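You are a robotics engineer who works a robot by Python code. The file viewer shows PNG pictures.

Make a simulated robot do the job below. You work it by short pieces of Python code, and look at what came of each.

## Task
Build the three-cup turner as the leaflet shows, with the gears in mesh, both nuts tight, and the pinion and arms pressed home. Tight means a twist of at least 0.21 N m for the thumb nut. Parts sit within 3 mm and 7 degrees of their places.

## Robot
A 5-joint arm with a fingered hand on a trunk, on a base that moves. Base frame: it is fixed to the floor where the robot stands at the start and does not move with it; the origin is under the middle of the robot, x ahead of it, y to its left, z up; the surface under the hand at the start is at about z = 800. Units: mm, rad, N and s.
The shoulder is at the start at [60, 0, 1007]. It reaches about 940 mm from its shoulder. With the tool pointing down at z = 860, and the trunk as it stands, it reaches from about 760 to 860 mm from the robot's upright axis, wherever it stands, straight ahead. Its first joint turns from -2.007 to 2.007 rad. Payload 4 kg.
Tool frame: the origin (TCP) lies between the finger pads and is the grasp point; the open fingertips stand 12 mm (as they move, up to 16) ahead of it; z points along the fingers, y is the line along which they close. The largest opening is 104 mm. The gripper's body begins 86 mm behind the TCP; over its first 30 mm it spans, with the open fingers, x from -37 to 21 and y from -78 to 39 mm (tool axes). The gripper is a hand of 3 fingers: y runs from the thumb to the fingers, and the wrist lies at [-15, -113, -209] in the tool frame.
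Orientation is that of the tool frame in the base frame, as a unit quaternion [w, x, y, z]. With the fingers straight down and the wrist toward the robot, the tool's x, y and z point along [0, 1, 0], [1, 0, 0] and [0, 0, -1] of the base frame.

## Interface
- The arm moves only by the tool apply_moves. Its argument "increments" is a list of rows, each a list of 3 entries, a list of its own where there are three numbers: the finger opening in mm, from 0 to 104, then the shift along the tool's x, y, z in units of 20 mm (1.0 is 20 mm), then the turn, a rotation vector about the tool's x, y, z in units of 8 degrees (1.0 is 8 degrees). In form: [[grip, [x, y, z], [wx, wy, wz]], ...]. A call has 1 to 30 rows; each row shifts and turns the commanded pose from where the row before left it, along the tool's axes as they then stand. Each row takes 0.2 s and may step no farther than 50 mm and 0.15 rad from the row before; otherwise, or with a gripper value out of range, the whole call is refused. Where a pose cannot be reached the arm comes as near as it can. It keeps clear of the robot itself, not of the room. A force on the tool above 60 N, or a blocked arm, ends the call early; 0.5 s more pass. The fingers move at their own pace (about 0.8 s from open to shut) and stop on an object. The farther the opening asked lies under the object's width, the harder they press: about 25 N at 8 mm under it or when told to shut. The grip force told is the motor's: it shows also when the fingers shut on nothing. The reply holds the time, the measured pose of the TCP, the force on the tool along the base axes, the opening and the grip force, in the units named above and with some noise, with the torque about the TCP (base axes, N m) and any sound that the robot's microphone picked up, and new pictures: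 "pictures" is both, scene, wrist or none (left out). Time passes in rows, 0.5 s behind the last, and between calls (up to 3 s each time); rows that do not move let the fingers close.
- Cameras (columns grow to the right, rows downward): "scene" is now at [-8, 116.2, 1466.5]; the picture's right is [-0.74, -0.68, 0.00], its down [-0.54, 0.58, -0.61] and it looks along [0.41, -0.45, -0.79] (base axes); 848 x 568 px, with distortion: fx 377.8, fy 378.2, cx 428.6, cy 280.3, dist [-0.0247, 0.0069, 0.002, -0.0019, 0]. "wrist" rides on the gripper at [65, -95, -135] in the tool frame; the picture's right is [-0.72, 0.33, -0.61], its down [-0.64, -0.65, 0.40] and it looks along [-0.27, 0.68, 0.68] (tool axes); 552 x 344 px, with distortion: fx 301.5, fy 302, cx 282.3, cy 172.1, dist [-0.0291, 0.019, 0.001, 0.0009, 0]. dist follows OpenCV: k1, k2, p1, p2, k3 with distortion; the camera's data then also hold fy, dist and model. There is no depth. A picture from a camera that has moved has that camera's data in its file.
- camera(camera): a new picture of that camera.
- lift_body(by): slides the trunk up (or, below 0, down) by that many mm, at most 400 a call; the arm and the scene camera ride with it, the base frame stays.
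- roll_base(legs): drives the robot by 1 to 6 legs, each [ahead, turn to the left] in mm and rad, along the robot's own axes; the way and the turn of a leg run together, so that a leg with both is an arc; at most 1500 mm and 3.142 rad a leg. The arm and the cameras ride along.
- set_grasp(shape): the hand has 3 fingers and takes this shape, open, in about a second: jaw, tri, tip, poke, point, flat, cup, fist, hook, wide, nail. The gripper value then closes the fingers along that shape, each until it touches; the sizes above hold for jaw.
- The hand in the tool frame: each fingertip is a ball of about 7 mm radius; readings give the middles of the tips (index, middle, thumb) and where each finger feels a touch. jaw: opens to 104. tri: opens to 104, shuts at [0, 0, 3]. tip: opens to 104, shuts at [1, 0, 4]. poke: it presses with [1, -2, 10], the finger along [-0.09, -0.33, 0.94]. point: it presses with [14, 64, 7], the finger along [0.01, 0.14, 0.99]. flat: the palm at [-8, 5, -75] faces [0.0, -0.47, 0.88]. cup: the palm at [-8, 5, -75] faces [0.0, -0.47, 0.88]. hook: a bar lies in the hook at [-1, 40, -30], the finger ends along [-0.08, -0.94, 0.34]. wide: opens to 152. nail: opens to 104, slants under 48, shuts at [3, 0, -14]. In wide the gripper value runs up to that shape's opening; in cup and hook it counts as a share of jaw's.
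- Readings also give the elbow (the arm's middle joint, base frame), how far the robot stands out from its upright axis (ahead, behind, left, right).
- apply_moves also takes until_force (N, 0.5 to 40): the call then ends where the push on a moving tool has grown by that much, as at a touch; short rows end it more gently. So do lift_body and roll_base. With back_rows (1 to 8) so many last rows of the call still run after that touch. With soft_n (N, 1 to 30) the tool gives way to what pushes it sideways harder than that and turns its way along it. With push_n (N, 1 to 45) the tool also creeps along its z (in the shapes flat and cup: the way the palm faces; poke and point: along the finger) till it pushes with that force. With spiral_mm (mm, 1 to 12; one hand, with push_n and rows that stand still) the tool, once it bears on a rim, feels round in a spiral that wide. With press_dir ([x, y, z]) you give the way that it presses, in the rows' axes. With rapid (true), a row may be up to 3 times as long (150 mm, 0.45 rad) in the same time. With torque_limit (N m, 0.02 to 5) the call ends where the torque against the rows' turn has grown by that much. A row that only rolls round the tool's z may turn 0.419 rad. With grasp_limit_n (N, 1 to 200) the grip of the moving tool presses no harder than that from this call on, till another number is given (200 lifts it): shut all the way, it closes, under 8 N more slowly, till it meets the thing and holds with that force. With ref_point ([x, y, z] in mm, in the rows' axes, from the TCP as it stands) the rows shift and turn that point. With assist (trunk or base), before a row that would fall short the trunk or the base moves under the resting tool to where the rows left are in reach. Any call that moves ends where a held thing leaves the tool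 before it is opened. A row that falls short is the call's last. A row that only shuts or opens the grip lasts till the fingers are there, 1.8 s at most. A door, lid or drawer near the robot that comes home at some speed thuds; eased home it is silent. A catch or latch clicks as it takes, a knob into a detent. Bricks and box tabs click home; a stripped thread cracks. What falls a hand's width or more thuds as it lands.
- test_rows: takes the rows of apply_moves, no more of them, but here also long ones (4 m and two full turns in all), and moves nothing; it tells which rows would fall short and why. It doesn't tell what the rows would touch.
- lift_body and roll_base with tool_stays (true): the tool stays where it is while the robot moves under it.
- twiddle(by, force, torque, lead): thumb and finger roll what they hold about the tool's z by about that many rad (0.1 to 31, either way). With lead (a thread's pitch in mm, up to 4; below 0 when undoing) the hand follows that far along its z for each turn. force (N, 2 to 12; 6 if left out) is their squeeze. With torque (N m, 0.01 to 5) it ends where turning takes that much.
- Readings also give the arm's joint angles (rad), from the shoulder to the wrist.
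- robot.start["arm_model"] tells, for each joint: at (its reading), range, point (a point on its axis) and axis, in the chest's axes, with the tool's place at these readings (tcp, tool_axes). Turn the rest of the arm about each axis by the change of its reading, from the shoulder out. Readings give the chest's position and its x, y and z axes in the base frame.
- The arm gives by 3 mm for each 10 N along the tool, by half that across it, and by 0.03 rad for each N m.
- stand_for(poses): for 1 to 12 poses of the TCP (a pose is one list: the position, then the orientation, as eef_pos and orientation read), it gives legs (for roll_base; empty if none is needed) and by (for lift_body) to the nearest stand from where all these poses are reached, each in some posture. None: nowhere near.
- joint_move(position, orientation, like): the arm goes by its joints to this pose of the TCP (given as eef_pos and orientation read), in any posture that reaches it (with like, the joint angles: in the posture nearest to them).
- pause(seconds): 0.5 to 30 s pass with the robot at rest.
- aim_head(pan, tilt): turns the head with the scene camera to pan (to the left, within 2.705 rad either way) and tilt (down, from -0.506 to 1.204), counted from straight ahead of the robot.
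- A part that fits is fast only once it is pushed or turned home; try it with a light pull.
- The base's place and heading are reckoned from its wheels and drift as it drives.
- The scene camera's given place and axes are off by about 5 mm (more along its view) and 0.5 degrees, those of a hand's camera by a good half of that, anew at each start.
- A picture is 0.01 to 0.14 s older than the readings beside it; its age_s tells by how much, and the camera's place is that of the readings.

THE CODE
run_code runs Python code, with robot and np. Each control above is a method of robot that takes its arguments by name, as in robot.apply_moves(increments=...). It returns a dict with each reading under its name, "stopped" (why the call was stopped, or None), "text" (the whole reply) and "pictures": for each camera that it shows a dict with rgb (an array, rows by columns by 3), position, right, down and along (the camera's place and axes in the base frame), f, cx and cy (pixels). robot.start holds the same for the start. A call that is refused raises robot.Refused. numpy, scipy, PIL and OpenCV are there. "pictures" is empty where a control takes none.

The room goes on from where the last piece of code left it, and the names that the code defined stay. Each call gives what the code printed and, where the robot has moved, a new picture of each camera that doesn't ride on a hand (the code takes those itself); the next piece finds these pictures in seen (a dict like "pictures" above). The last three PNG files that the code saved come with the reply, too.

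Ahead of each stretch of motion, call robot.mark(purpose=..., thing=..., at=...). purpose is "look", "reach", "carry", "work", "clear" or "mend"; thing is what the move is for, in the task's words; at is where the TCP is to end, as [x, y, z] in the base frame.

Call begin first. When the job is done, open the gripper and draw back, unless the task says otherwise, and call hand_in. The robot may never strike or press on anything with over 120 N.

Request:
begin()

```text
The code runs in /workdir/runs/start0.
clock: 0.0
eef_pos: [218.4, -350.9, 1019.1]
orientation: [0.0, 0.982, 0.187, 0.003]
contact_force: [0.0, -1.2, 0.4]
ft_torque: [-0.04, 0.0, -0.02]
opening: 103.6
gripper_force: 0.1
shape: jaw
fingertips: [[5.9, 58.1, 2.7], [-11.2, 58.5, 3.2], [0.2, -58.8, 1.4]]
joint angles: [1.187, -0.307, 0.0, 2.306, 0.0, 0.497, 0.01]
elbow: [34.8, 61.3, 1343.0]
trunk travel left (down, up): [-520.0, 470.0]
robot x, y, heading: [-0.5, 0.1, -0.002]
stands out: [286.0, 286.0, 326.0, 429.0]
chest position: [0.5, -0.2, 1007.6]
chest axes: [[1.0, 0.0, 0.0], [0.0, 1.0, 0.0], [0.0, 0.0, 1.0]]
head pan, tilt: [-0.827, 0.915]
at 0 s; pictures: scene
```

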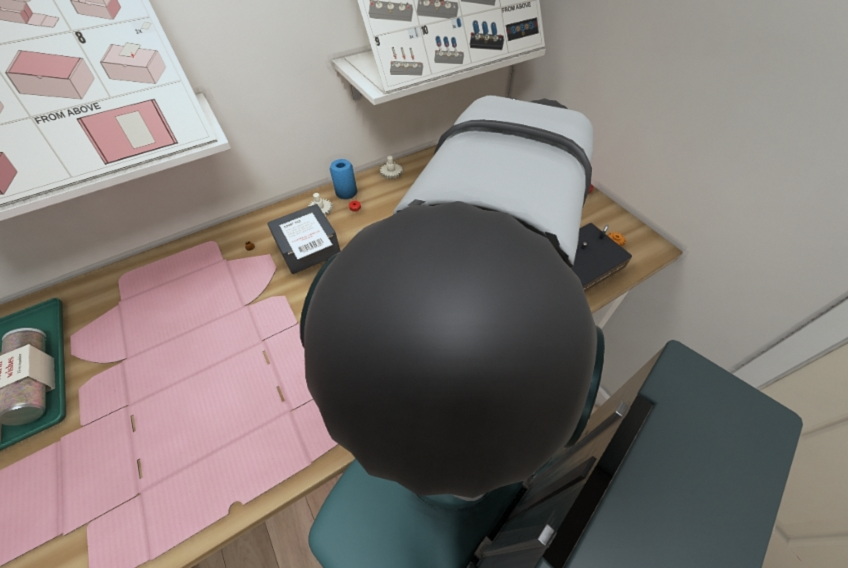

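```python
import json
from PIL import Image
s=robot.start
for k,v in s.items():
    if k!='pictures': print(k, v)
for k,p in s['pictures'].items():
    print(k,{a:b for a,b in p.items() if a!='rgb'})
r=robot.camera(camera='wrist')
print(r['text'])
for k,p in r['pictures'].items():
    print(k,{a:b for a,b in p.items() if a!='rgb'})
    Image.fromarray(p['rgb']).resize((1104,688),Image.LANCZOS).save('w.png')
im=Image.fromarray(s['pictures']['scene']['rgb'])
im.crop((280,0,700,300)).resize((1680,1200),Image.LANCZOS).save('s.png')
print([x for x in dir(robot) if not x.startswith('_')])
```

```text
stopped None
text clock: 0.0
eef_pos: [218.4, -350.9, 1019.1]
orientation: [0.0, 0.982, 0.187, 0.003]
contact_force: [0.0, -1.2, 0.4]
ft_torque: [-0.04, 0.0, -0.02]
opening: 103.6
gripper_force: 0.1
shape: jaw
fingertips: [[5.9, 58.1, 2.7], [-11.2, 58.5, 3.2], [0.2, -58.8, 1.4]]
joint angles: [1.187, -0.307, 0.0, 2.306, 0.0, 0.497, 0.01]
elbow: [34.8, 61.3, 1343.0]
trunk travel left (down, up): [-520.0, 470.0]
robot x, y, heading: [-0.5, 0.1, -0.002]
stands out: [286.0, 286.0, 326.0, 429.0]
chest position: [0.5, -0.2, 1007.6]
chest axes: [[1.0, 0.0, 0.0], [0.0, 1.0, 0.0], [0.0, 0.0, 1.0]]
head pan, tilt: [-0.827, 0.915]
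clock 0.0
eef_pos [218.4, -350.9, 1019.1]
orientation [0.0, 0.982, 0.187, 0.003]
contact_force [0.0, -1.2, 0.4]
ft_torque [-0.04, 0.0, -0.02]
opening 103.6
gripper_force 0.1
shape jaw
fingertips [[5.9, 58.1, 2.7], [-11.2, 58.5, 3.2], [0.2, -58.8, 1.4]]
joint angles [1.187, -0.307, 0.0, 2.306, 0.0, 0.497, 0.01]
elbow [34.8, 61.3, 1343.0]
trunk travel left (down, up) [-520.0, 470.0]
robot x, y, heading [-0.5, 0.1, -0.002]
stands out [286.0, 286.0, 326.0, 429.0]
chest position [0.5, -0.2, 1007.6]
chest axes [[1.0, 0.0, 0.0], [0.0, 1.0, 0.0], [0.0, 0.0, 1.0]]
head pan, tilt [-0.827, 0.915]
arm_model {'at': [1.18682, -0.307, 0.0, 2.30593, 0.0, 0.4969, 0.01065], 'range': [[-1.95477, 1.95477], [-0.31416, 2.70526], [0.0, 0.0], [0.03491, 2.56563], [0.0, 0.0], [-2.00713, 2.00713], [-3.00197, 3.00197]], 'point': [[60.0, 0.0, -99.9], [60.0, 0.0, 0.1], [48.5, 28.5, 97.1], [34.9, 62.0, 334.9], [79.4, -48.1, 321.7], [161.6, -251.5, 221.6], [177.4, -290.6, 165.7]], 'axis': [[0.0, 0.0, -1.0], [0.9272, 0.3745, 0.0], [0.0, 0.0, 0.0], [0.9272, 0.3745, 0.0], [0.0, 0.0, 0.0], [0.9272, 0.3745, 0.0], [0.2254, -0.558, -0.7986]], 'slides': [False, False, False, False, False, False, False], 'tcp': [218.5, -351.0, 12.5], 'tool_axes': [[0.9304, 0.3666, 0.0065], [0.3666, -0.9304, 0.0], [0.006, 0.0024, -1.0]]}
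scene {'position': array([  -8. ,  116.2, 1466.5]), 'right': array([-0.7364, -0.6765,  0.    ]), 'down': array([-0.5357,  0.5831, -0.6108]), 'along': array([ 0.4132, -0.4498, -0.7918]), 'f': 377.8, 'cx': 428.6, 'cy': 280.3, 'fy': 378.2, 'dist': array([-0.0247,  0.0069,  0.002 , -0.0019,  0.    ]), 'model': 'radial', 'age_s': 0.044}
wrist {'position': array([ 244.2, -240.1, 1154.6]), 'right': array([-0.5531, -0.5686,  0.6089]), 'down': array([-0.8331,  0.3731, -0.4083]), 'along': array([ 0.0049, -0.7331, -0.6801]), 'f': 301.5, 'cx': 282.3, 'cy': 172.1, 'fy': 302.0, 'dist': array([-0.0291,  0.019 ,  0.001 ,  0.0009,  0.    ]), 'model': 'radial', 'age_s': 0.03}
taken
wrist {'position': array([ 244.2, -240.1, 1154.6]), 'right': array([-0.5531, -0.5686,  0.6089]), 'down': array([-0.8331,  0.3731, -0.4083]), 'along': array([ 0.0049, -0.7331, -0.6801]), 'f': 301.5, 'cx': 282.3, 'cy': 172.1, 'fy': 302.0, 'dist': array([-0.0291,  0.019 ,  0.001 ,  0.0009,  0.    ]), 'model': 'radial', 'age_s': 0.03}
['Refused', 'start']
at 0 s; pictures: w.png, s.png
```

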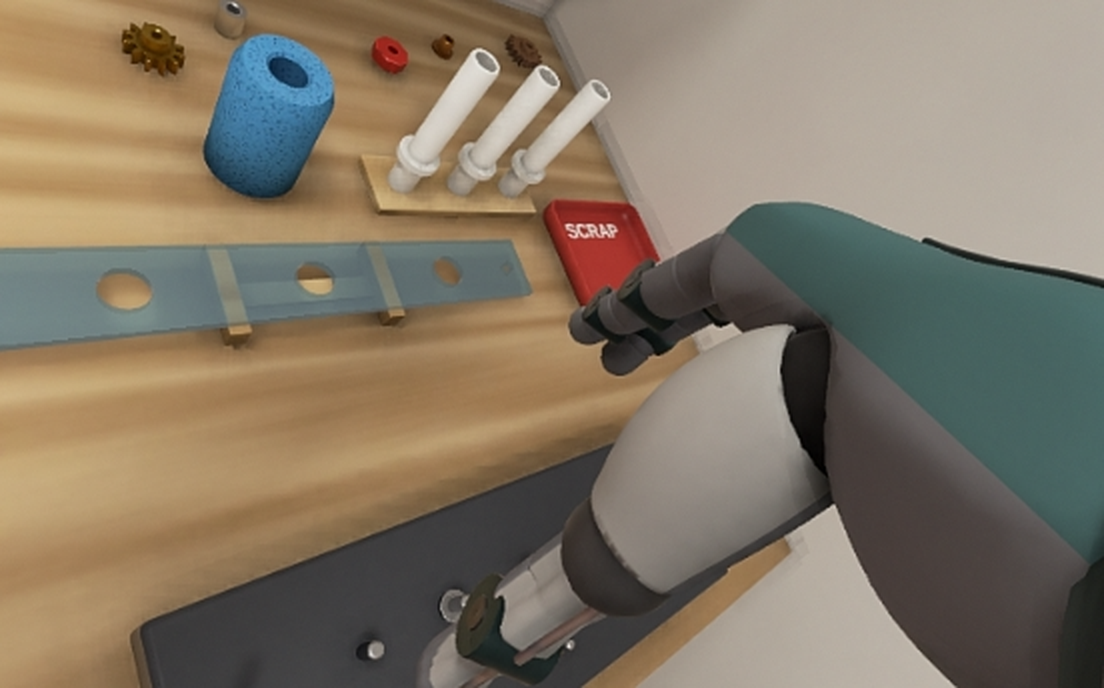

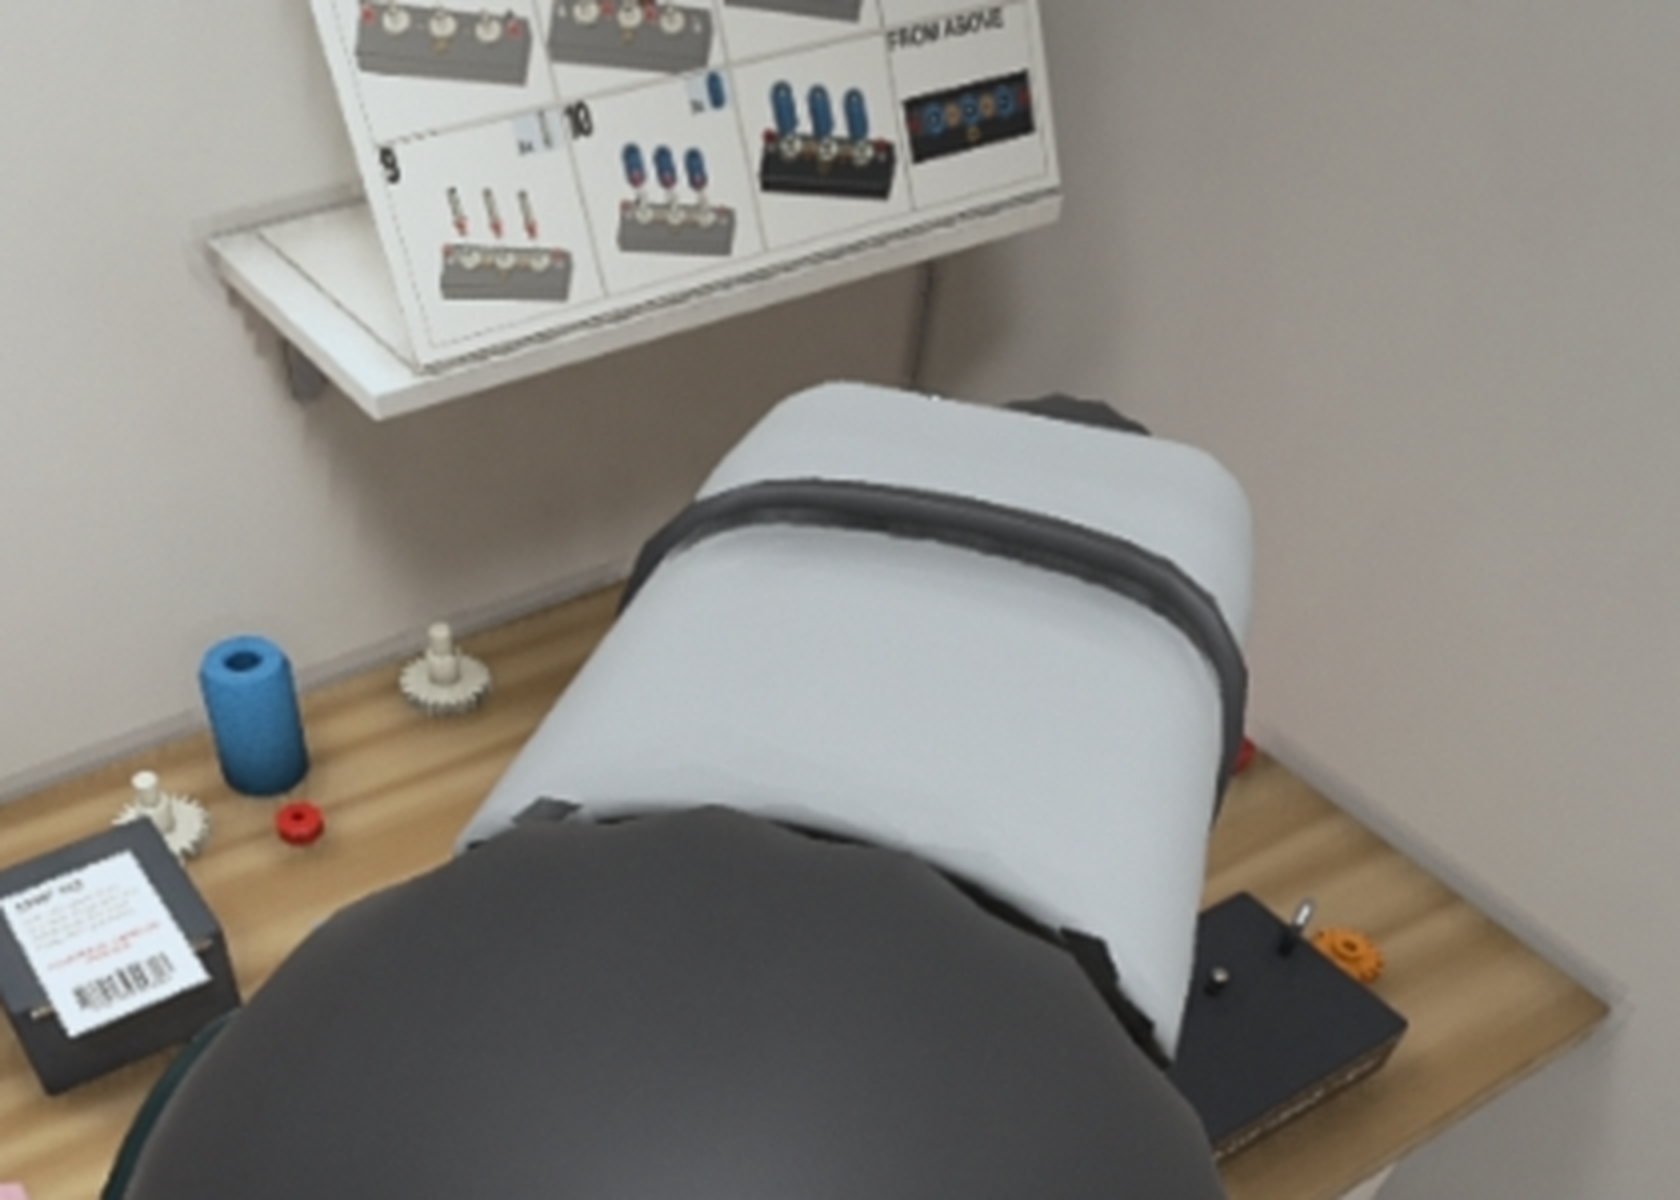

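```python
import cv2, pickle
from scipy.spatial.transform import Rotation as Rot
np.set_printoptions(precision=2,suppress=True,linewidth=160)
def K(p): return np.array([[p['f'],0,p['cx']],[0,p['fy'],p['cy']],[0,0,1.]])
def camR(p):
    M=np.array([p['right'],p['down'],p['along']],float).T
    u,_,vt=np.linalg.svd(M); return u@vt
def ray(p,u,v):
    x=cv2.undistortPoints(np.array([[[u,v]]],float),K(p),np.array(p['dist'],float))[0,0]
    d=camR(p)@np.array([x[0],x[1],1.]); return d/np.linalg.norm(d)
def onz(p,u,v,z):
    d=ray(p,u,v); o=np.array(p['position'],float); return o+d*(z-o[2])/d[2]
def proj(p,X):
    X=np.atleast_2d(np.array(X,float)); Xc=(X-np.array(p['position']))@camR(p)
    uv,_=cv2.projectPoints(Xc,np.zeros(3),np.zeros(3),K(p),np.array(p['dist'],float)); return uv[:,0]
def tri(obs):
    A=np.zeros((3,3));b=np.zeros(3)
    for p,u,v in obs:
        d=ray(p,u,v);M=np.eye(3)-np.outer(d,d);A+=M;b+=M@np.array(p['position'])
    X=np.linalg.solve(A,b); return X,[proj(p,X)[0]-[u,v] for p,u,v in obs]
def crop(p,box,name,sc=4,grid=True):
    from PIL import ImageDraw
    im=Image.fromarray(p['rgb']).crop(box); im=im.resize((int(im.width*sc),int(im.height*sc)),Image.BICUBIC)
    if grid:
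        d=ImageDraw.Draw(im); st=10 if sc>=6 else 20 if sc>=3 else 50
        for u in range((box[0]//st+1)*st,box[2],st):
            x=(u-box[0]+.5)*sc; d.line([x,0,x,8],fill='yellow'); d.text((x+2,8),str(u),fill='yellow')
        for v in range((box[1]//st+1)*st,box[3],st):
            y=(v-box[1]+.5)*sc; d.line([0,y,8,y],fill='yellow'); d.text((10,y-5),str(v),fill='yellow')
    im.save(name)
P={}
P['s0']=s['pictures']['scene'];P['w0']=r['pictures']['wrist']
for n,uv in dict(corner=(682,252),edge=(170,568),back=(0,305),back2=(435,147),foam=(345,194),gear=(391,171),nut=(355,206),box=(305,250),orange=(617,239),basec=(631,258),pin=(249,246)).items():
    print(n,onz(P['s0'],*uv,800))
for uv in [(450,0),(385,92),(545,47),(375,104)]:
    d=ray(P['s0'],*uv);print(uv,d,np.arctan2(d[1],d[0]),np.arcsin(-d[2]))
for n,uv in dict(foam=(125,80),gear=(77,26),nut=(195,29),pin=(221,24),gear2=(261,26),scrap=(300,120),corner=(272,9),arm1=(202,92),arm3=(256,95),plate=(253,134),cor2=(395,272),base=(68,320)).items():
    print(n,onz(P['w0'],*uv,800))
```

```text
corner [ -49.84 -738.18  800.  ]
edge [261.89 362.45 800.  ]
back [975.85 409.51 800.  ]
back2 [ 675.74 -657.63  800.  ]
foam [ 706.68 -326.82  800.  ]
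gear [ 688.15 -481.87  800.  ]
nut [ 649.44 -313.3   800.  ]
box [ 618.   -130.74  800.  ]
orange [  85.65 -670.59  800.  ]
basec [  33.37 -634.92  800.  ]
pin [728.68 -47.34 800.  ]
(450, 0) [ 0.62 -0.74 -0.26] -0.8762673409036852 0.2676054426800684
(385, 92) [ 0.68 -0.59 -0.43] -0.7134542110696658 0.4457470995697255
(545, 47) [ 0.42 -0.84 -0.33] -1.1037080651206106 0.34155075696652965
(375, 104) [ 0.69 -0.56 -0.45] -0.6838831677471093 0.4702822185800096
foam [ 468.42 -462.29  800.  ]
gear [ 557.78 -446.33  800.  ]
nut [ 546.55 -638.84  800.  ]
pin [ 556.19 -711.08  800.  ]
gear2 [ 548.76 -831.24  800.  ]
scrap [ 316.12 -753.65  800.  ]
corner [ 598.22 -918.99  800.  ]
arm1 [ 425.39 -568.68  800.  ]
arm3 [ 394.58 -679.31  800.  ]
plate [ 328.76 -613.85  800.  ]
cor2 [ -45.32 -736.92  800.  ]
base [ 241.76 -277.52  800.  ]
at 0 s; pictures: none, as the robot has not moved
```

```python
robot.mark(purpose='look',thing='leaflet',at=[218,-351,1019])
r=robot.aim_head(pan=-0.88,tilt=0.3)
print(r['text']);P['s1']=r['pictures']['scene'];print({a:b for a,b in P['s1'].items() if a!='rgb'})
crop(P['s1'],(320,160,560,380),'a.png',6,False)
```

```text
clock: 1.4
eef_pos: [218.4, -350.9, 1019.1]
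orientation: [0.0, 0.982, 0.187, 0.003]
contact_force: [0.0, -0.3, 0.0]
ft_torque: [-0.01, -0.03, 0.0]
opening: 103.6
gripper_force: 0.2
shape: jaw
fingertips: [[5.9, 58.1, 2.7], [-11.2, 58.5, 3.2], [0.2, -58.8, 1.4]]
joint angles: [1.187, -0.307, 0.0, 2.306, 0.0, 0.497, 0.01]
elbow: [34.8, 61.3, 1343.0]
trunk travel left (down, up): [-520.0, 470.0]
robot x, y, heading: [-0.5, 0.1, -0.002]
stands out: [286.0, 286.0, 326.0, 429.0]
chest position: [0.5, -0.2, 1007.6]
chest axes: [[1.0, 0.0, 0.0], [0.0, 1.0, 0.0], [0.0, 0.0, 1.0]]
head pan, tilt: [-0.881, 0.3]
{'position': array([   1.5,   98.3, 1521.5]), 'right': array([-0.77, -0.64,  0.  ]), 'down': array([-0.19,  0.23, -0.95]), 'along': array([ 0.61, -0.74, -0.3 ]), 'f': 377.8, 'cx': 428.6, 'cy': 280.3, 'fy': 378.2, 'dist': array([-0.02,  0.01,  0.  , -0.  ,  0.  ]), 'model': 'radial', 'age_s': 0.051}
at 1 s; pictures: scene, a.png
```

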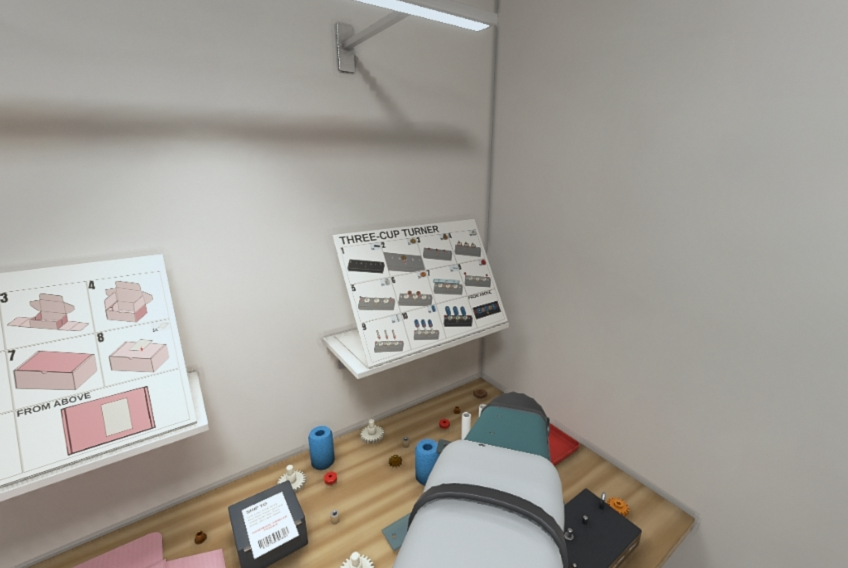

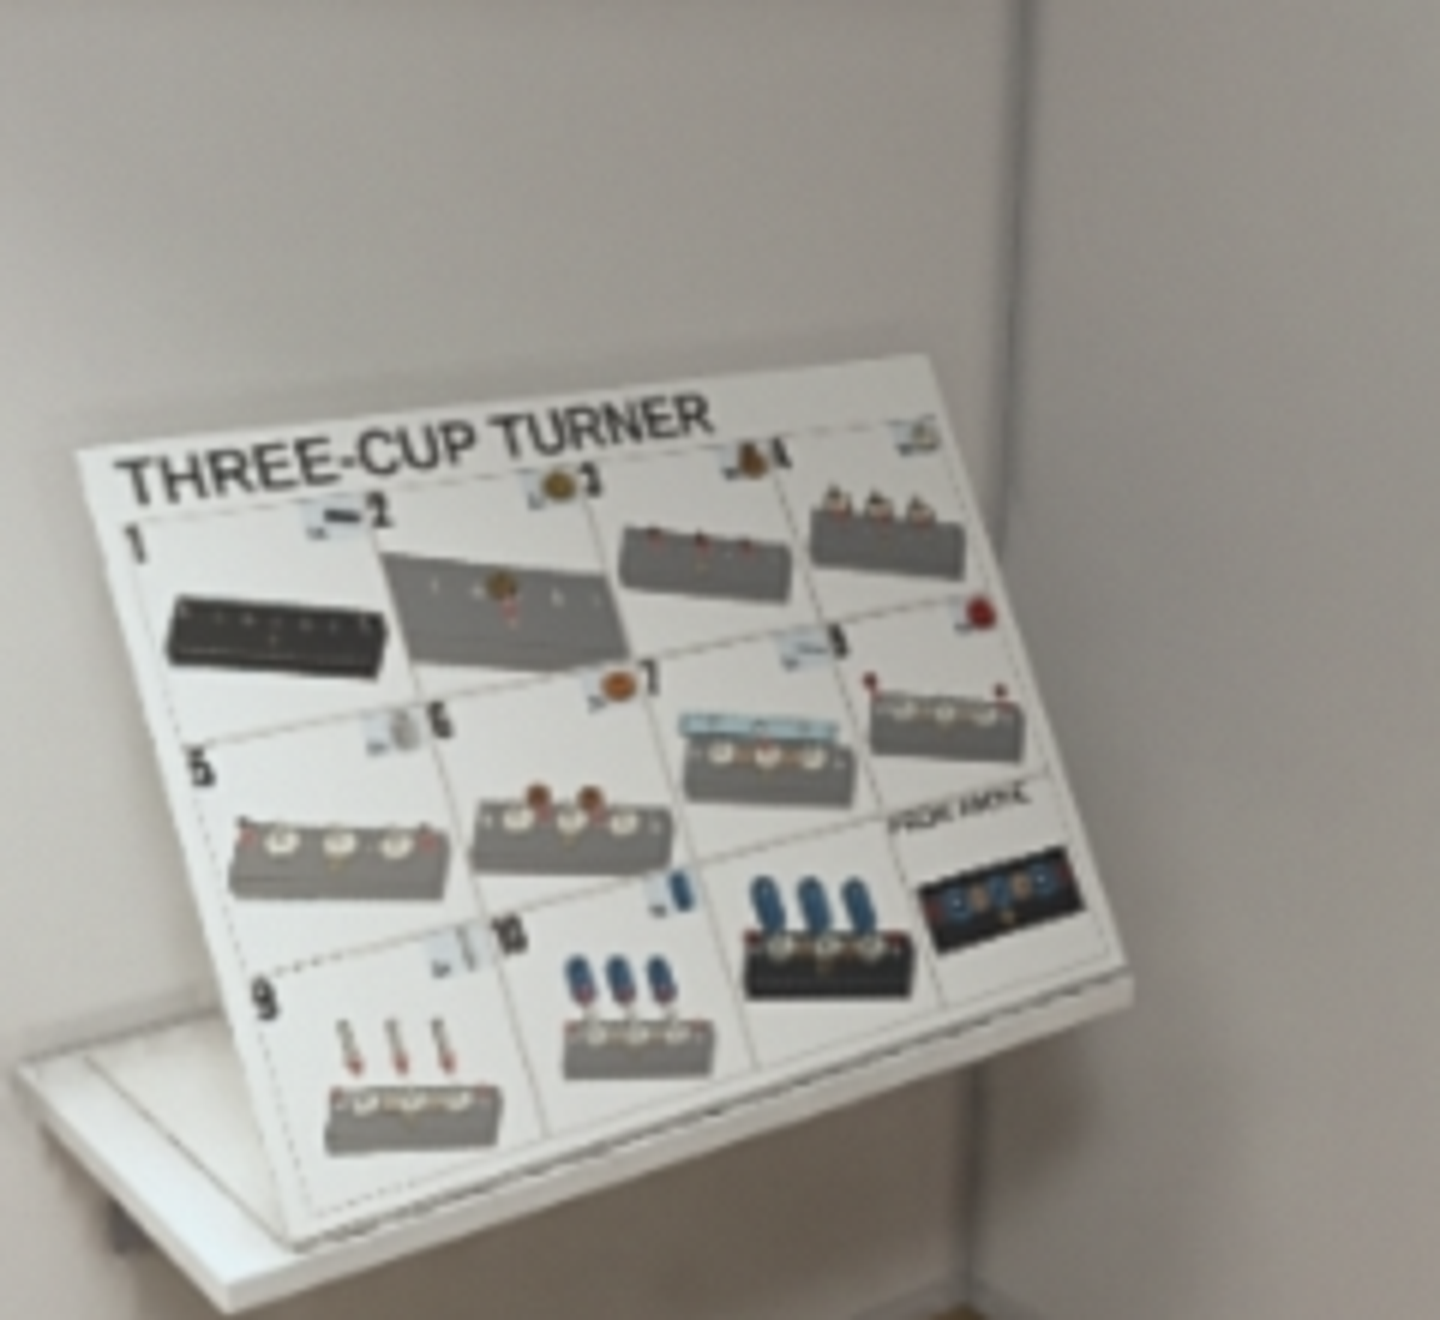

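```python
AM=s['arm_model']; JI=[0,1,3,5,6]
q0=np.array(AM['at'])[JI]; JP=np.array(AM['point'])[JI]; JA=np.array(AM['axis'])[JI]; JA=JA/np.linalg.norm(JA,axis=1)[:,None]
JR=np.array(AM['range'])[JI]
T0p=np.array(AM['tcp']); u_,_,vt_=np.linalg.svd(np.array(AM['tool_axes']).T); T0R=u_@vt_
def fkc(q,links=False):
    R=np.eye(3);t=np.zeros(3);L=[]
    for i in range(5):
        L.append(R@JP[i]+t)
        Ri=Rot.from_rotvec(JA[i]*(q[i]-q0[i])).as_matrix(); ti=JP[i]-Ri@JP[i]
        t=R@ti+t; R=R@Ri
    if links: return R@T0p+t,R@T0R,L
    return R@T0p+t,R@T0R
def q2R(q): return Rot.from_quat([q[1],q[2],q[3],q[0]]).as_matrix()
def R2q(R):
    x=Rot.from_matrix(R).as_quat(); return [float(x[3]),float(x[0]),float(x[1]),float(x[2])]
from scipy.optimize import least_squares
ST=dict(r)
def chest(st=None):
    st=st or ST
    h=st['robot x, y, heading'][2]
    A=np.array(st['chest axes']).T
    return np.array(st['chest position'],float),Rot.from_rotvec([0,0,np.arctan2(A[1,0],A[0,0])]).as_matrix()
def ik(p,zd=(0,0,-1),ch=None,qi=None):
    c,Rc=ch or chest()
    pc=Rc.T@(np.array(p,float)-c); zc=Rc.T@(np.array(zd,float)/np.linalg.norm(zd))
    if qi is None: qi=np.array([-np.arctan2(pc[1],pc[0]-60),0.4,1.7,0.4,0])
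    def f(q):
        a,R=fkc(q); return np.r_[a-pc,300*(R[:,2]-zc)]
    o=least_squares(f,np.clip(qi,JR[:,0]+1e-3,JR[:,1]-1e-3),bounds=(JR[:,0],JR[:,1]))
    a,R=fkc(o.x); return o.x,Rc@R,np.linalg.norm(o.fun)
print(np.linalg.norm(JP[2]-JP[1]),np.linalg.norm(JP[3]-JP[2]), T0R.T@JA[4], T0R.T@(JP[3]-T0p),T0R.T@(JP[4]-T0p))
for z in (810,860,950):
  for by in (0,100,200,300):
    ch=(np.array([0,0,1007.6+by]),np.eye(3))
    ok=[rr for rr in range(100,950,10) if ik([60+rr,0,z],ch=ch)[2]<0.5]
    print(z,by,min(ok),max(ok))
# table frame
A=onz(P['s0'],682,252,800);B=onz(P['s0'],170,568,800)
ey=(B-A)/np.linalg.norm(B-A);ex=np.array([ey[1],-ey[0],0]);print(ex,ey,A@ex,A@ey)
for uv in [(0,305),(435,147)]: print(onz(P['s0'],*uv,800)@ex)
for uv in [(480,380),(694,520),(600,450)]: x=onz(P['s1'],*uv,800);print(x,x@ex,x@ey)
def onplane(p,u,v,n,c):
    d=ray(p,u,v);o=np.array(p['position']);return o+d*(c-o@n)/(d@n)
X=onplane(P['s1'],323,338,ex,840);print('shelf back left',X,X@ey)
for uv in [(358,376),(508,325),(369,367),(507,322)]:
    x=onz(P['s1'],*uv,X[2]);print(uv,x,x@ex,x@ey)
```

```text
341.4162415585995 356.6118758538476 [-0.   0.6  0.8] [ -15.11 -113.44 -209.2 ] [ -15.1   -71.26 -153.3 ]
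810 0 390 810
810 100 370 800
810 200 310 780
810 300 100 740
860 0 380 800
860 100 380 810
860 200 350 790
860 300 240 770
950 0 360 790
950 100 380 810
950 200 380 810
950 300 340 790
[ 0.96 -0.27  0.  ] [ 0.27  0.96 -0.  ] 153.20593612596565 -723.8200158639488
827.322050323762
829.3773547690706
[ 597.48 -905.33  800.  ] 821.5757095456828 -708.2437840051566
[ -50.63 -730.27  800.  ] 150.2890186776935 -716.4345332460709
[ 169.12 -818.39  800.  ] 385.7354175148909 -741.3349290515126
shelf back left [ 759.47 -400.98 1099.89] -178.84548417342657
(358, 376) [ 553.35 -340.16 1099.89] 625.105153629739 -176.49006460357205
(508, 325) [ 437.4  -770.23 1099.89] 630.7393337839006 -621.8880277515411
(369, 367) [ 563.03 -379.16 1099.89] 645.0458880805973 -211.38359949752657
(507, 322) [ 449.36 -786.76 1099.89] 646.7519359746351 -634.5269960069442
at 1 s; pictures: none, as the robot has not moved
```

```python
def snap(cam,n=1):
    ims=[];ps=[]
    for i in range(n):
        p=robot.camera(camera=cam)['pictures'][cam]; ims.append(p['rgb'].astype(float)); ps.append(p)
    p=dict(ps[-1]); p['f32']=np.mean(ims,0).astype(np.float32); p['rgb']=np.clip(p['f32']+.5,0,255).astype(np.uint8)
    for k in ('position','right','down','along'): p[k]=np.mean([x[k] for x in ps],0)
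    return p
import time;t=time.time()
P['s1']=snap('scene',12);print(time.time()-t)
def sharp(im,sig,amt):
    return im+amt*(im-cv2.GaussianBlur(im,(0,0),sig))
src=np.float32([[333.0,235],[474,219],[508,321],[369,367]]);dst=np.float32([[0,0],[1600,0],[1600,1130],[0,1130]])
H=cv2.getPerspectiveTransform(src,dst)
w=cv2.warpPerspective(sharp(P['s1']['f32'],1.0,1.8),H,(1600,1130),flags=cv2.INTER_LANCZOS4)
Image.fromarray(np.clip(w,0,255).astype(np.uint8)).save('a.png')
crop(P['s1'],(180,370,460,568),'b.png',5)
crop(P['s1'],(430,370,710,568),'c.png',5)
print(robot.camera(camera='wrist')['text'])
```

```text
10.821473121643066
taken
at 1 s; pictures: a.png, b.png, c.png
```

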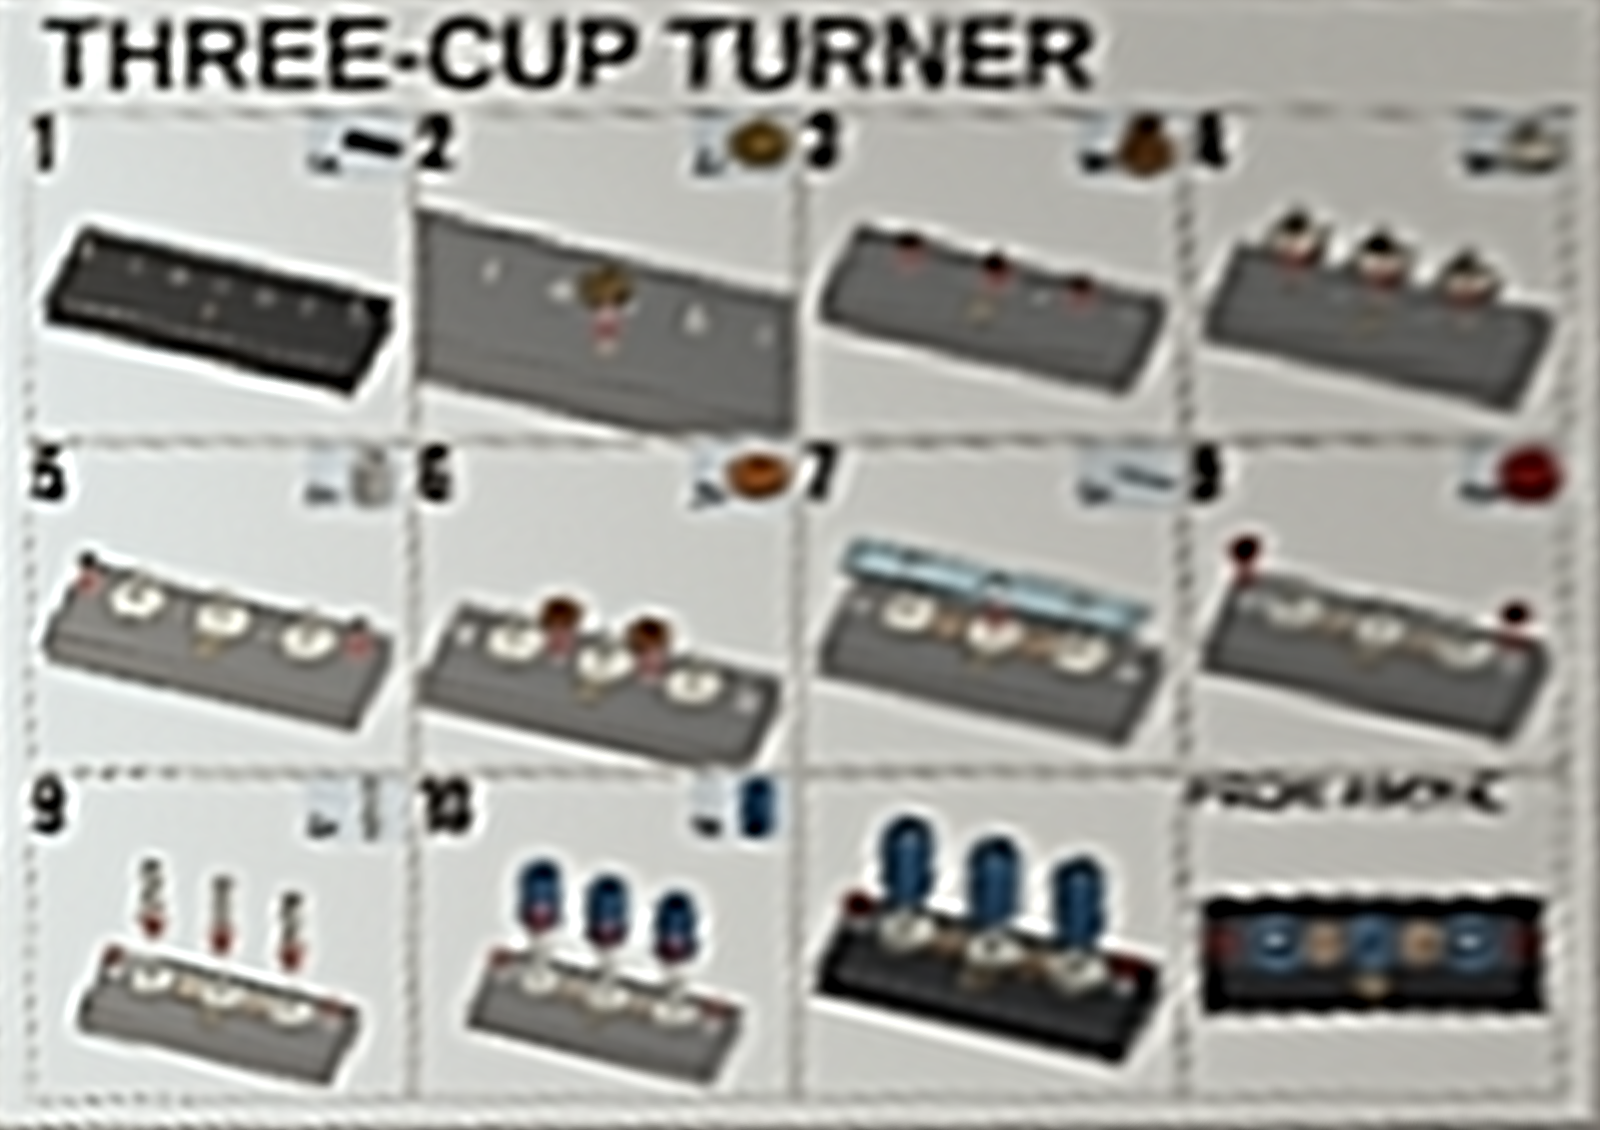

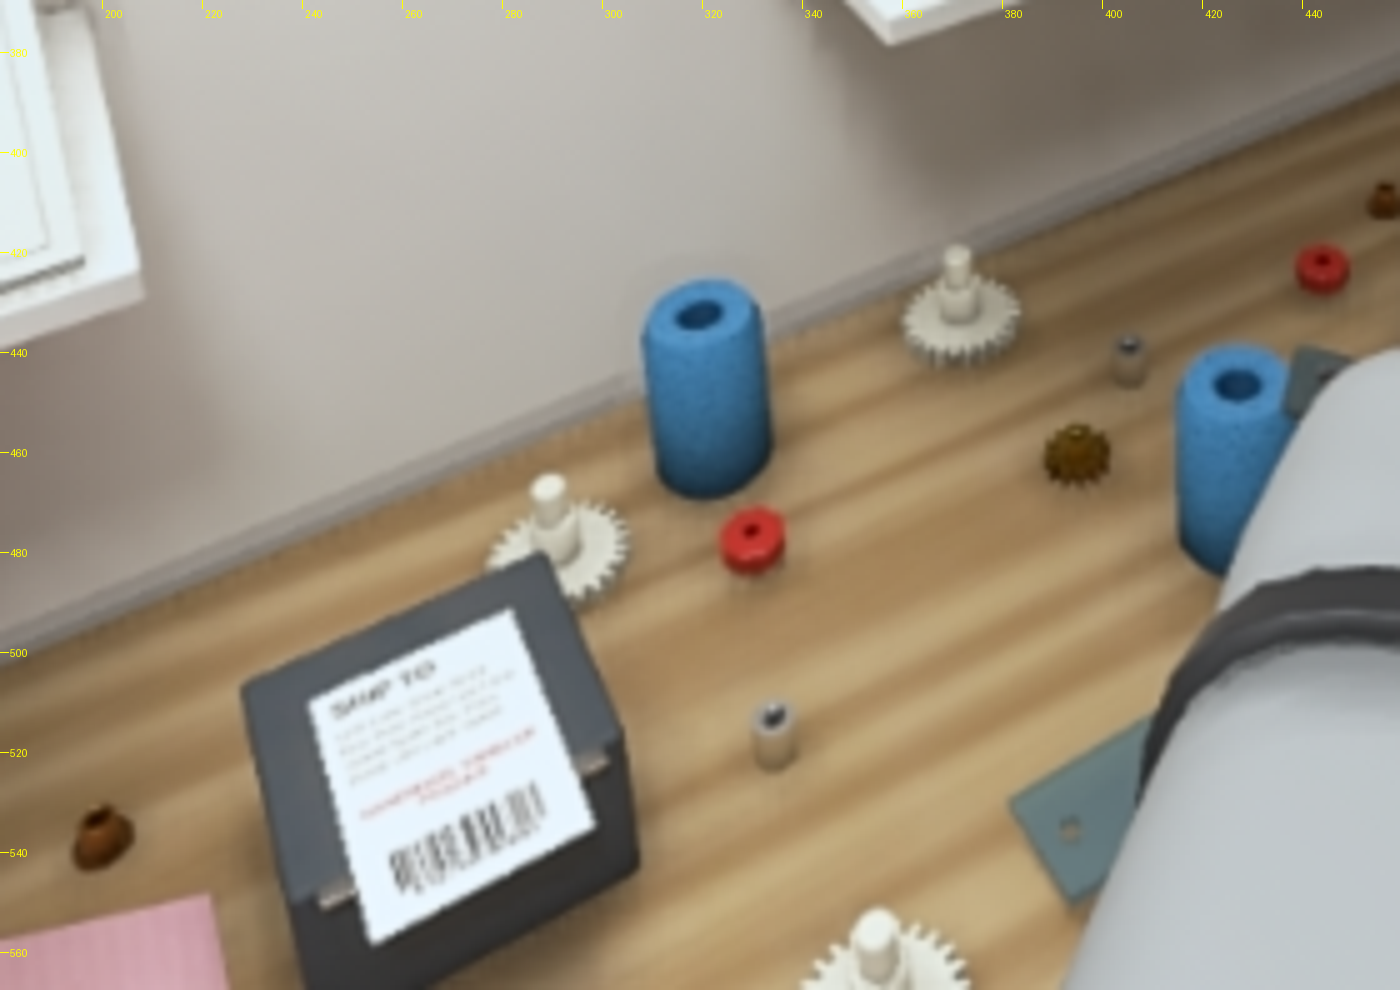

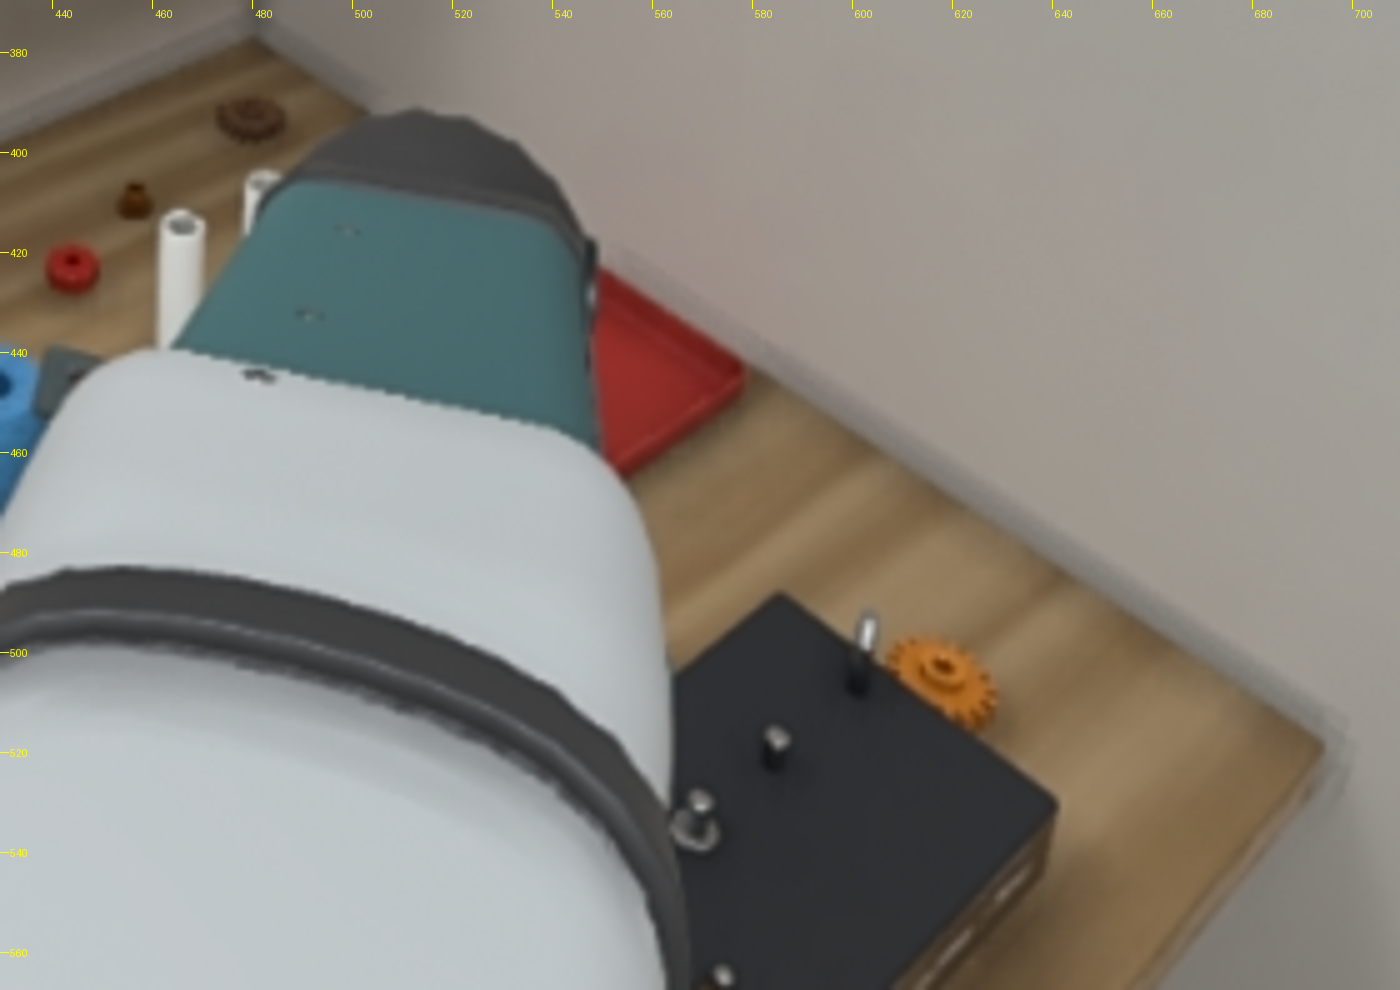

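```python
P['w0']=snap('wrist',6)
crop(P['w0'],(0,0,340,190),'a.png',4.5)
crop(P['w0'],(40,200,420,344),'b.png',4)
def TT(x): return np.array([x@ex,x@ey,x[2]])
for z in (830,840,850):
    print(z,[TT(onz(P['s1'],*uv,z)) for uv in [(601,508),(584,523),(568.5,535),(585.5,488),(641,530)]],[TT(onz(P['w0'],*uv,z)) for uv in [(70,313),(182,325),(227,302)]])
for n,uv,z in [('g3',(357,566),810),('sp1',(334,522),800),('sp2',(405,446),800),('g2',(291,480),810),('g1',(371.5,434),810),('nutL',(330,478),810),('nutR',(444,423),810),('bushL',(200,538),800),('bushR',(456,411),800),('pin',(395,461),808),('platec',(381.5,530),812),('platec2',(394,550),812),('or',(618,506),808)]:
    print(n,TT(onz(P['s1'],*uv,z)))
for uv in [(257,120),(266,147),(253,134),(223,135),(157,139),(62,144)]: print(TT(onz(P['w0'],*uv,812)))
```

```text
830 [array([ 269.93, -552.45,  830.  ]), array([ 269.81, -492.01,  830.  ]), array([ 271.83, -444.13,  830.  ]), array([ 319.75, -571.51,  830.  ]), array([ 194.81, -571.35,  830.  ])] [array([ 312.26, -200.3 ,  830.  ]), array([ 261.93, -284.03,  830.  ]), array([ 261.47, -338.07,  830.  ])]
840 [array([ 265.66, -543.09,  840.  ]), array([ 265.54, -483.52,  840.  ]), array([ 267.53, -436.34,  840.  ]), array([ 314.76, -561.87,  840.  ]), array([ 191.62, -561.71,  840.  ])] [array([ 311.9 , -199.19,  840.  ]), array([ 263.11, -280.34,  840.  ]), array([ 262.67, -332.72,  840.  ])]
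850 [array([ 261.39, -533.73,  850.  ]), array([ 261.27, -475.04,  850.  ]), array([ 263.23, -428.54,  850.  ]), array([ 309.77, -552.23,  850.  ]), array([ 188.44, -552.08,  850.  ])] [array([ 311.53, -198.09,  850.  ]), array([ 264.3 , -276.66,  850.  ]), array([ 263.87, -327.37,  850.  ])]
g3 [467.08 -84.61 810.  ]
sp1 [586.57 -85.72 800.  ]
sp2 [ 694.58 -326.09  800.  ]
g2 [740.53 -40.45 810.  ]
g1 [ 776.77 -268.42  810.  ]
nutL [ 694.27 -118.53  810.  ]
nutR [ 700.12 -460.3   810.  ]
bushL [705.34 151.73 800.  ]
bushR [ 734.13 -531.67  800.  ]
pin [ 655.57 -273.3   808.  ]
platec [ 504.38 -155.46  812.  ]
platec2 [ 453.41 -155.58  812.  ]
or [ 260.56 -608.3   808.  ]
[ 503.79 -510.89  812.  ]
[ 451.74 -506.11  812.  ]
[ 477.37 -489.61  812.  ]
[ 478.62 -430.67  812.  ]
[ 478.29 -328.81  812.  ]
[ 478.96 -227.26  812.  ]
at 1 s; pictures: a.png, b.png
```

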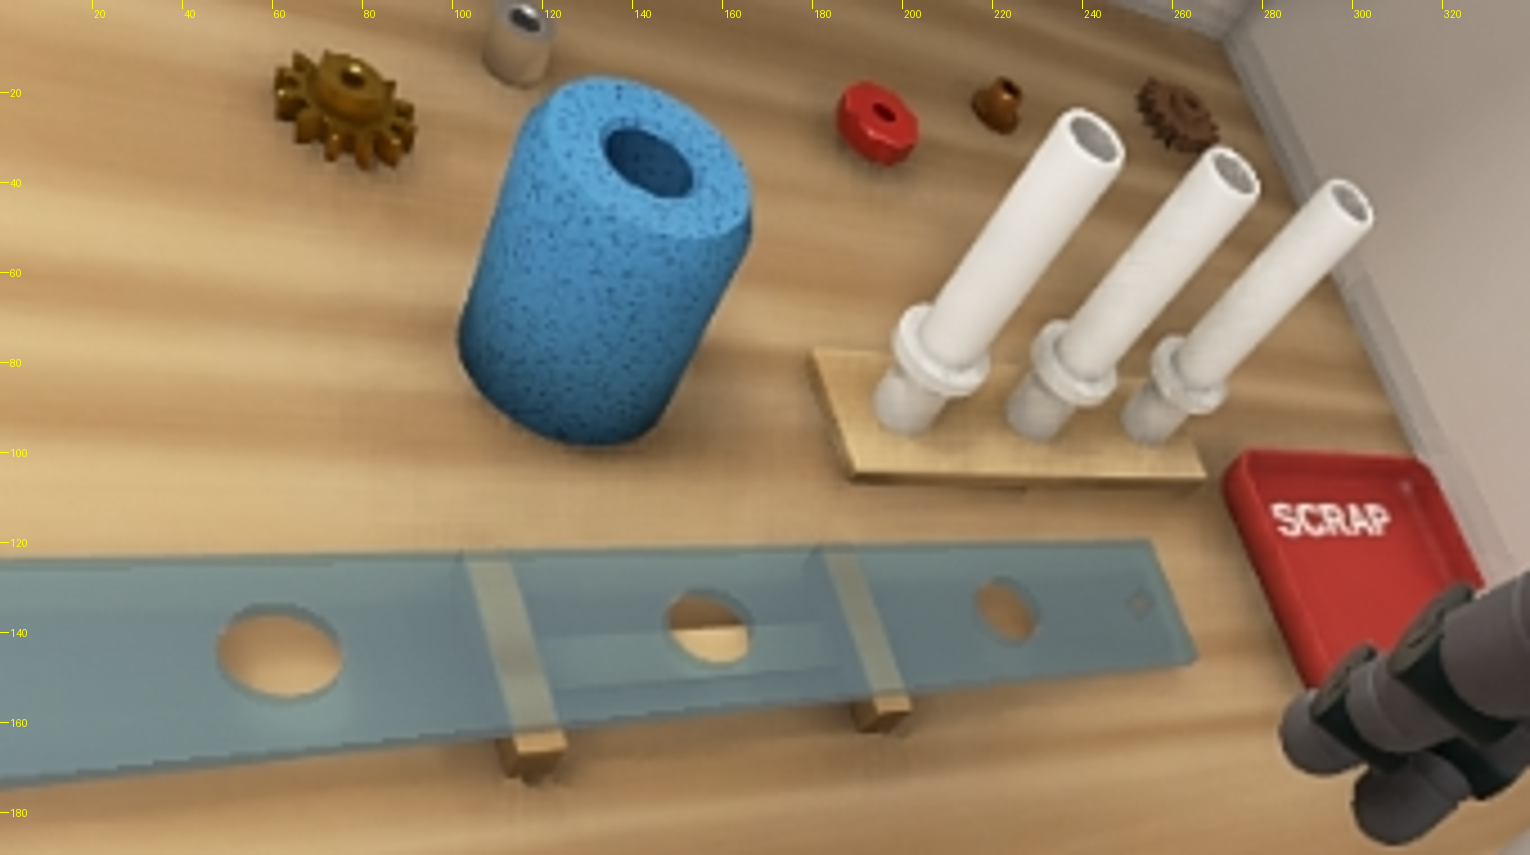

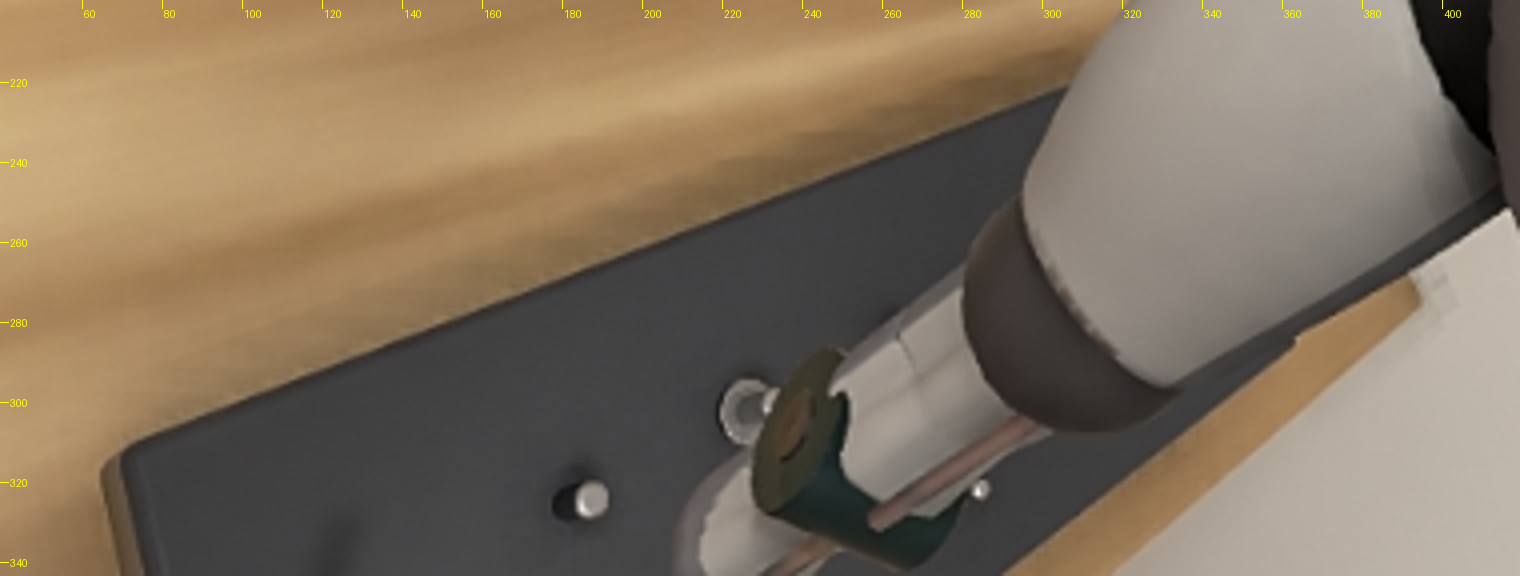

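```python
for z in (950,900,850,800):
    print(z,[onz(P['s0'],*uv,z)[:2] for uv in [(352,463),(309,540),(322,568),(420,490),(520,490)]])
for z in (1250,1350):
    print(z,[onz(P['s0'],*uv,z)[:2] for uv in [(672,341),(802,418),(770,568),(540,568)]])
crop(P['s0'],(250,380,650,568),'a.png',3.5)
crop(P['s0'],(320,30,560,130),'b.png',6)
crop(P['s1'],(310,300,530,400),'c.png',6)
```

```text
950 [array([136.02, 101.89]), array([109.95, 187.81]), array([ 78.66, 193.65]), array([52.03, 65.88]), array([-37.83, -16.06])]
900 [array([149.96, 100.51]), array([121.37, 194.74]), array([ 87.05, 201.15]), array([57.84, 61.01]), array([-40.72, -28.87])]
850 [array([163.9 ,  99.12]), array([132.79, 201.67]), array([ 95.44, 208.65]), array([63.65, 56.13]), array([-43.61, -41.67])]
800 [array([177.85,  97.74]), array([144.21, 208.61]), array([103.83, 216.15]), array([69.46, 51.26]), array([-46.49, -54.47])]
1250 [array([-45.43, -77.64]), array([-120.88,  -79.35]), array([-125.09,    9.23]), array([-45.6 ,  81.09])]
1350 [array([-28.14,  11.9 ]), array([-68.74,  10.97]), array([-71.01,  58.64]), array([-28.24,  97.31])]
at 1 s; pictures: a.png, b.png, c.png
```

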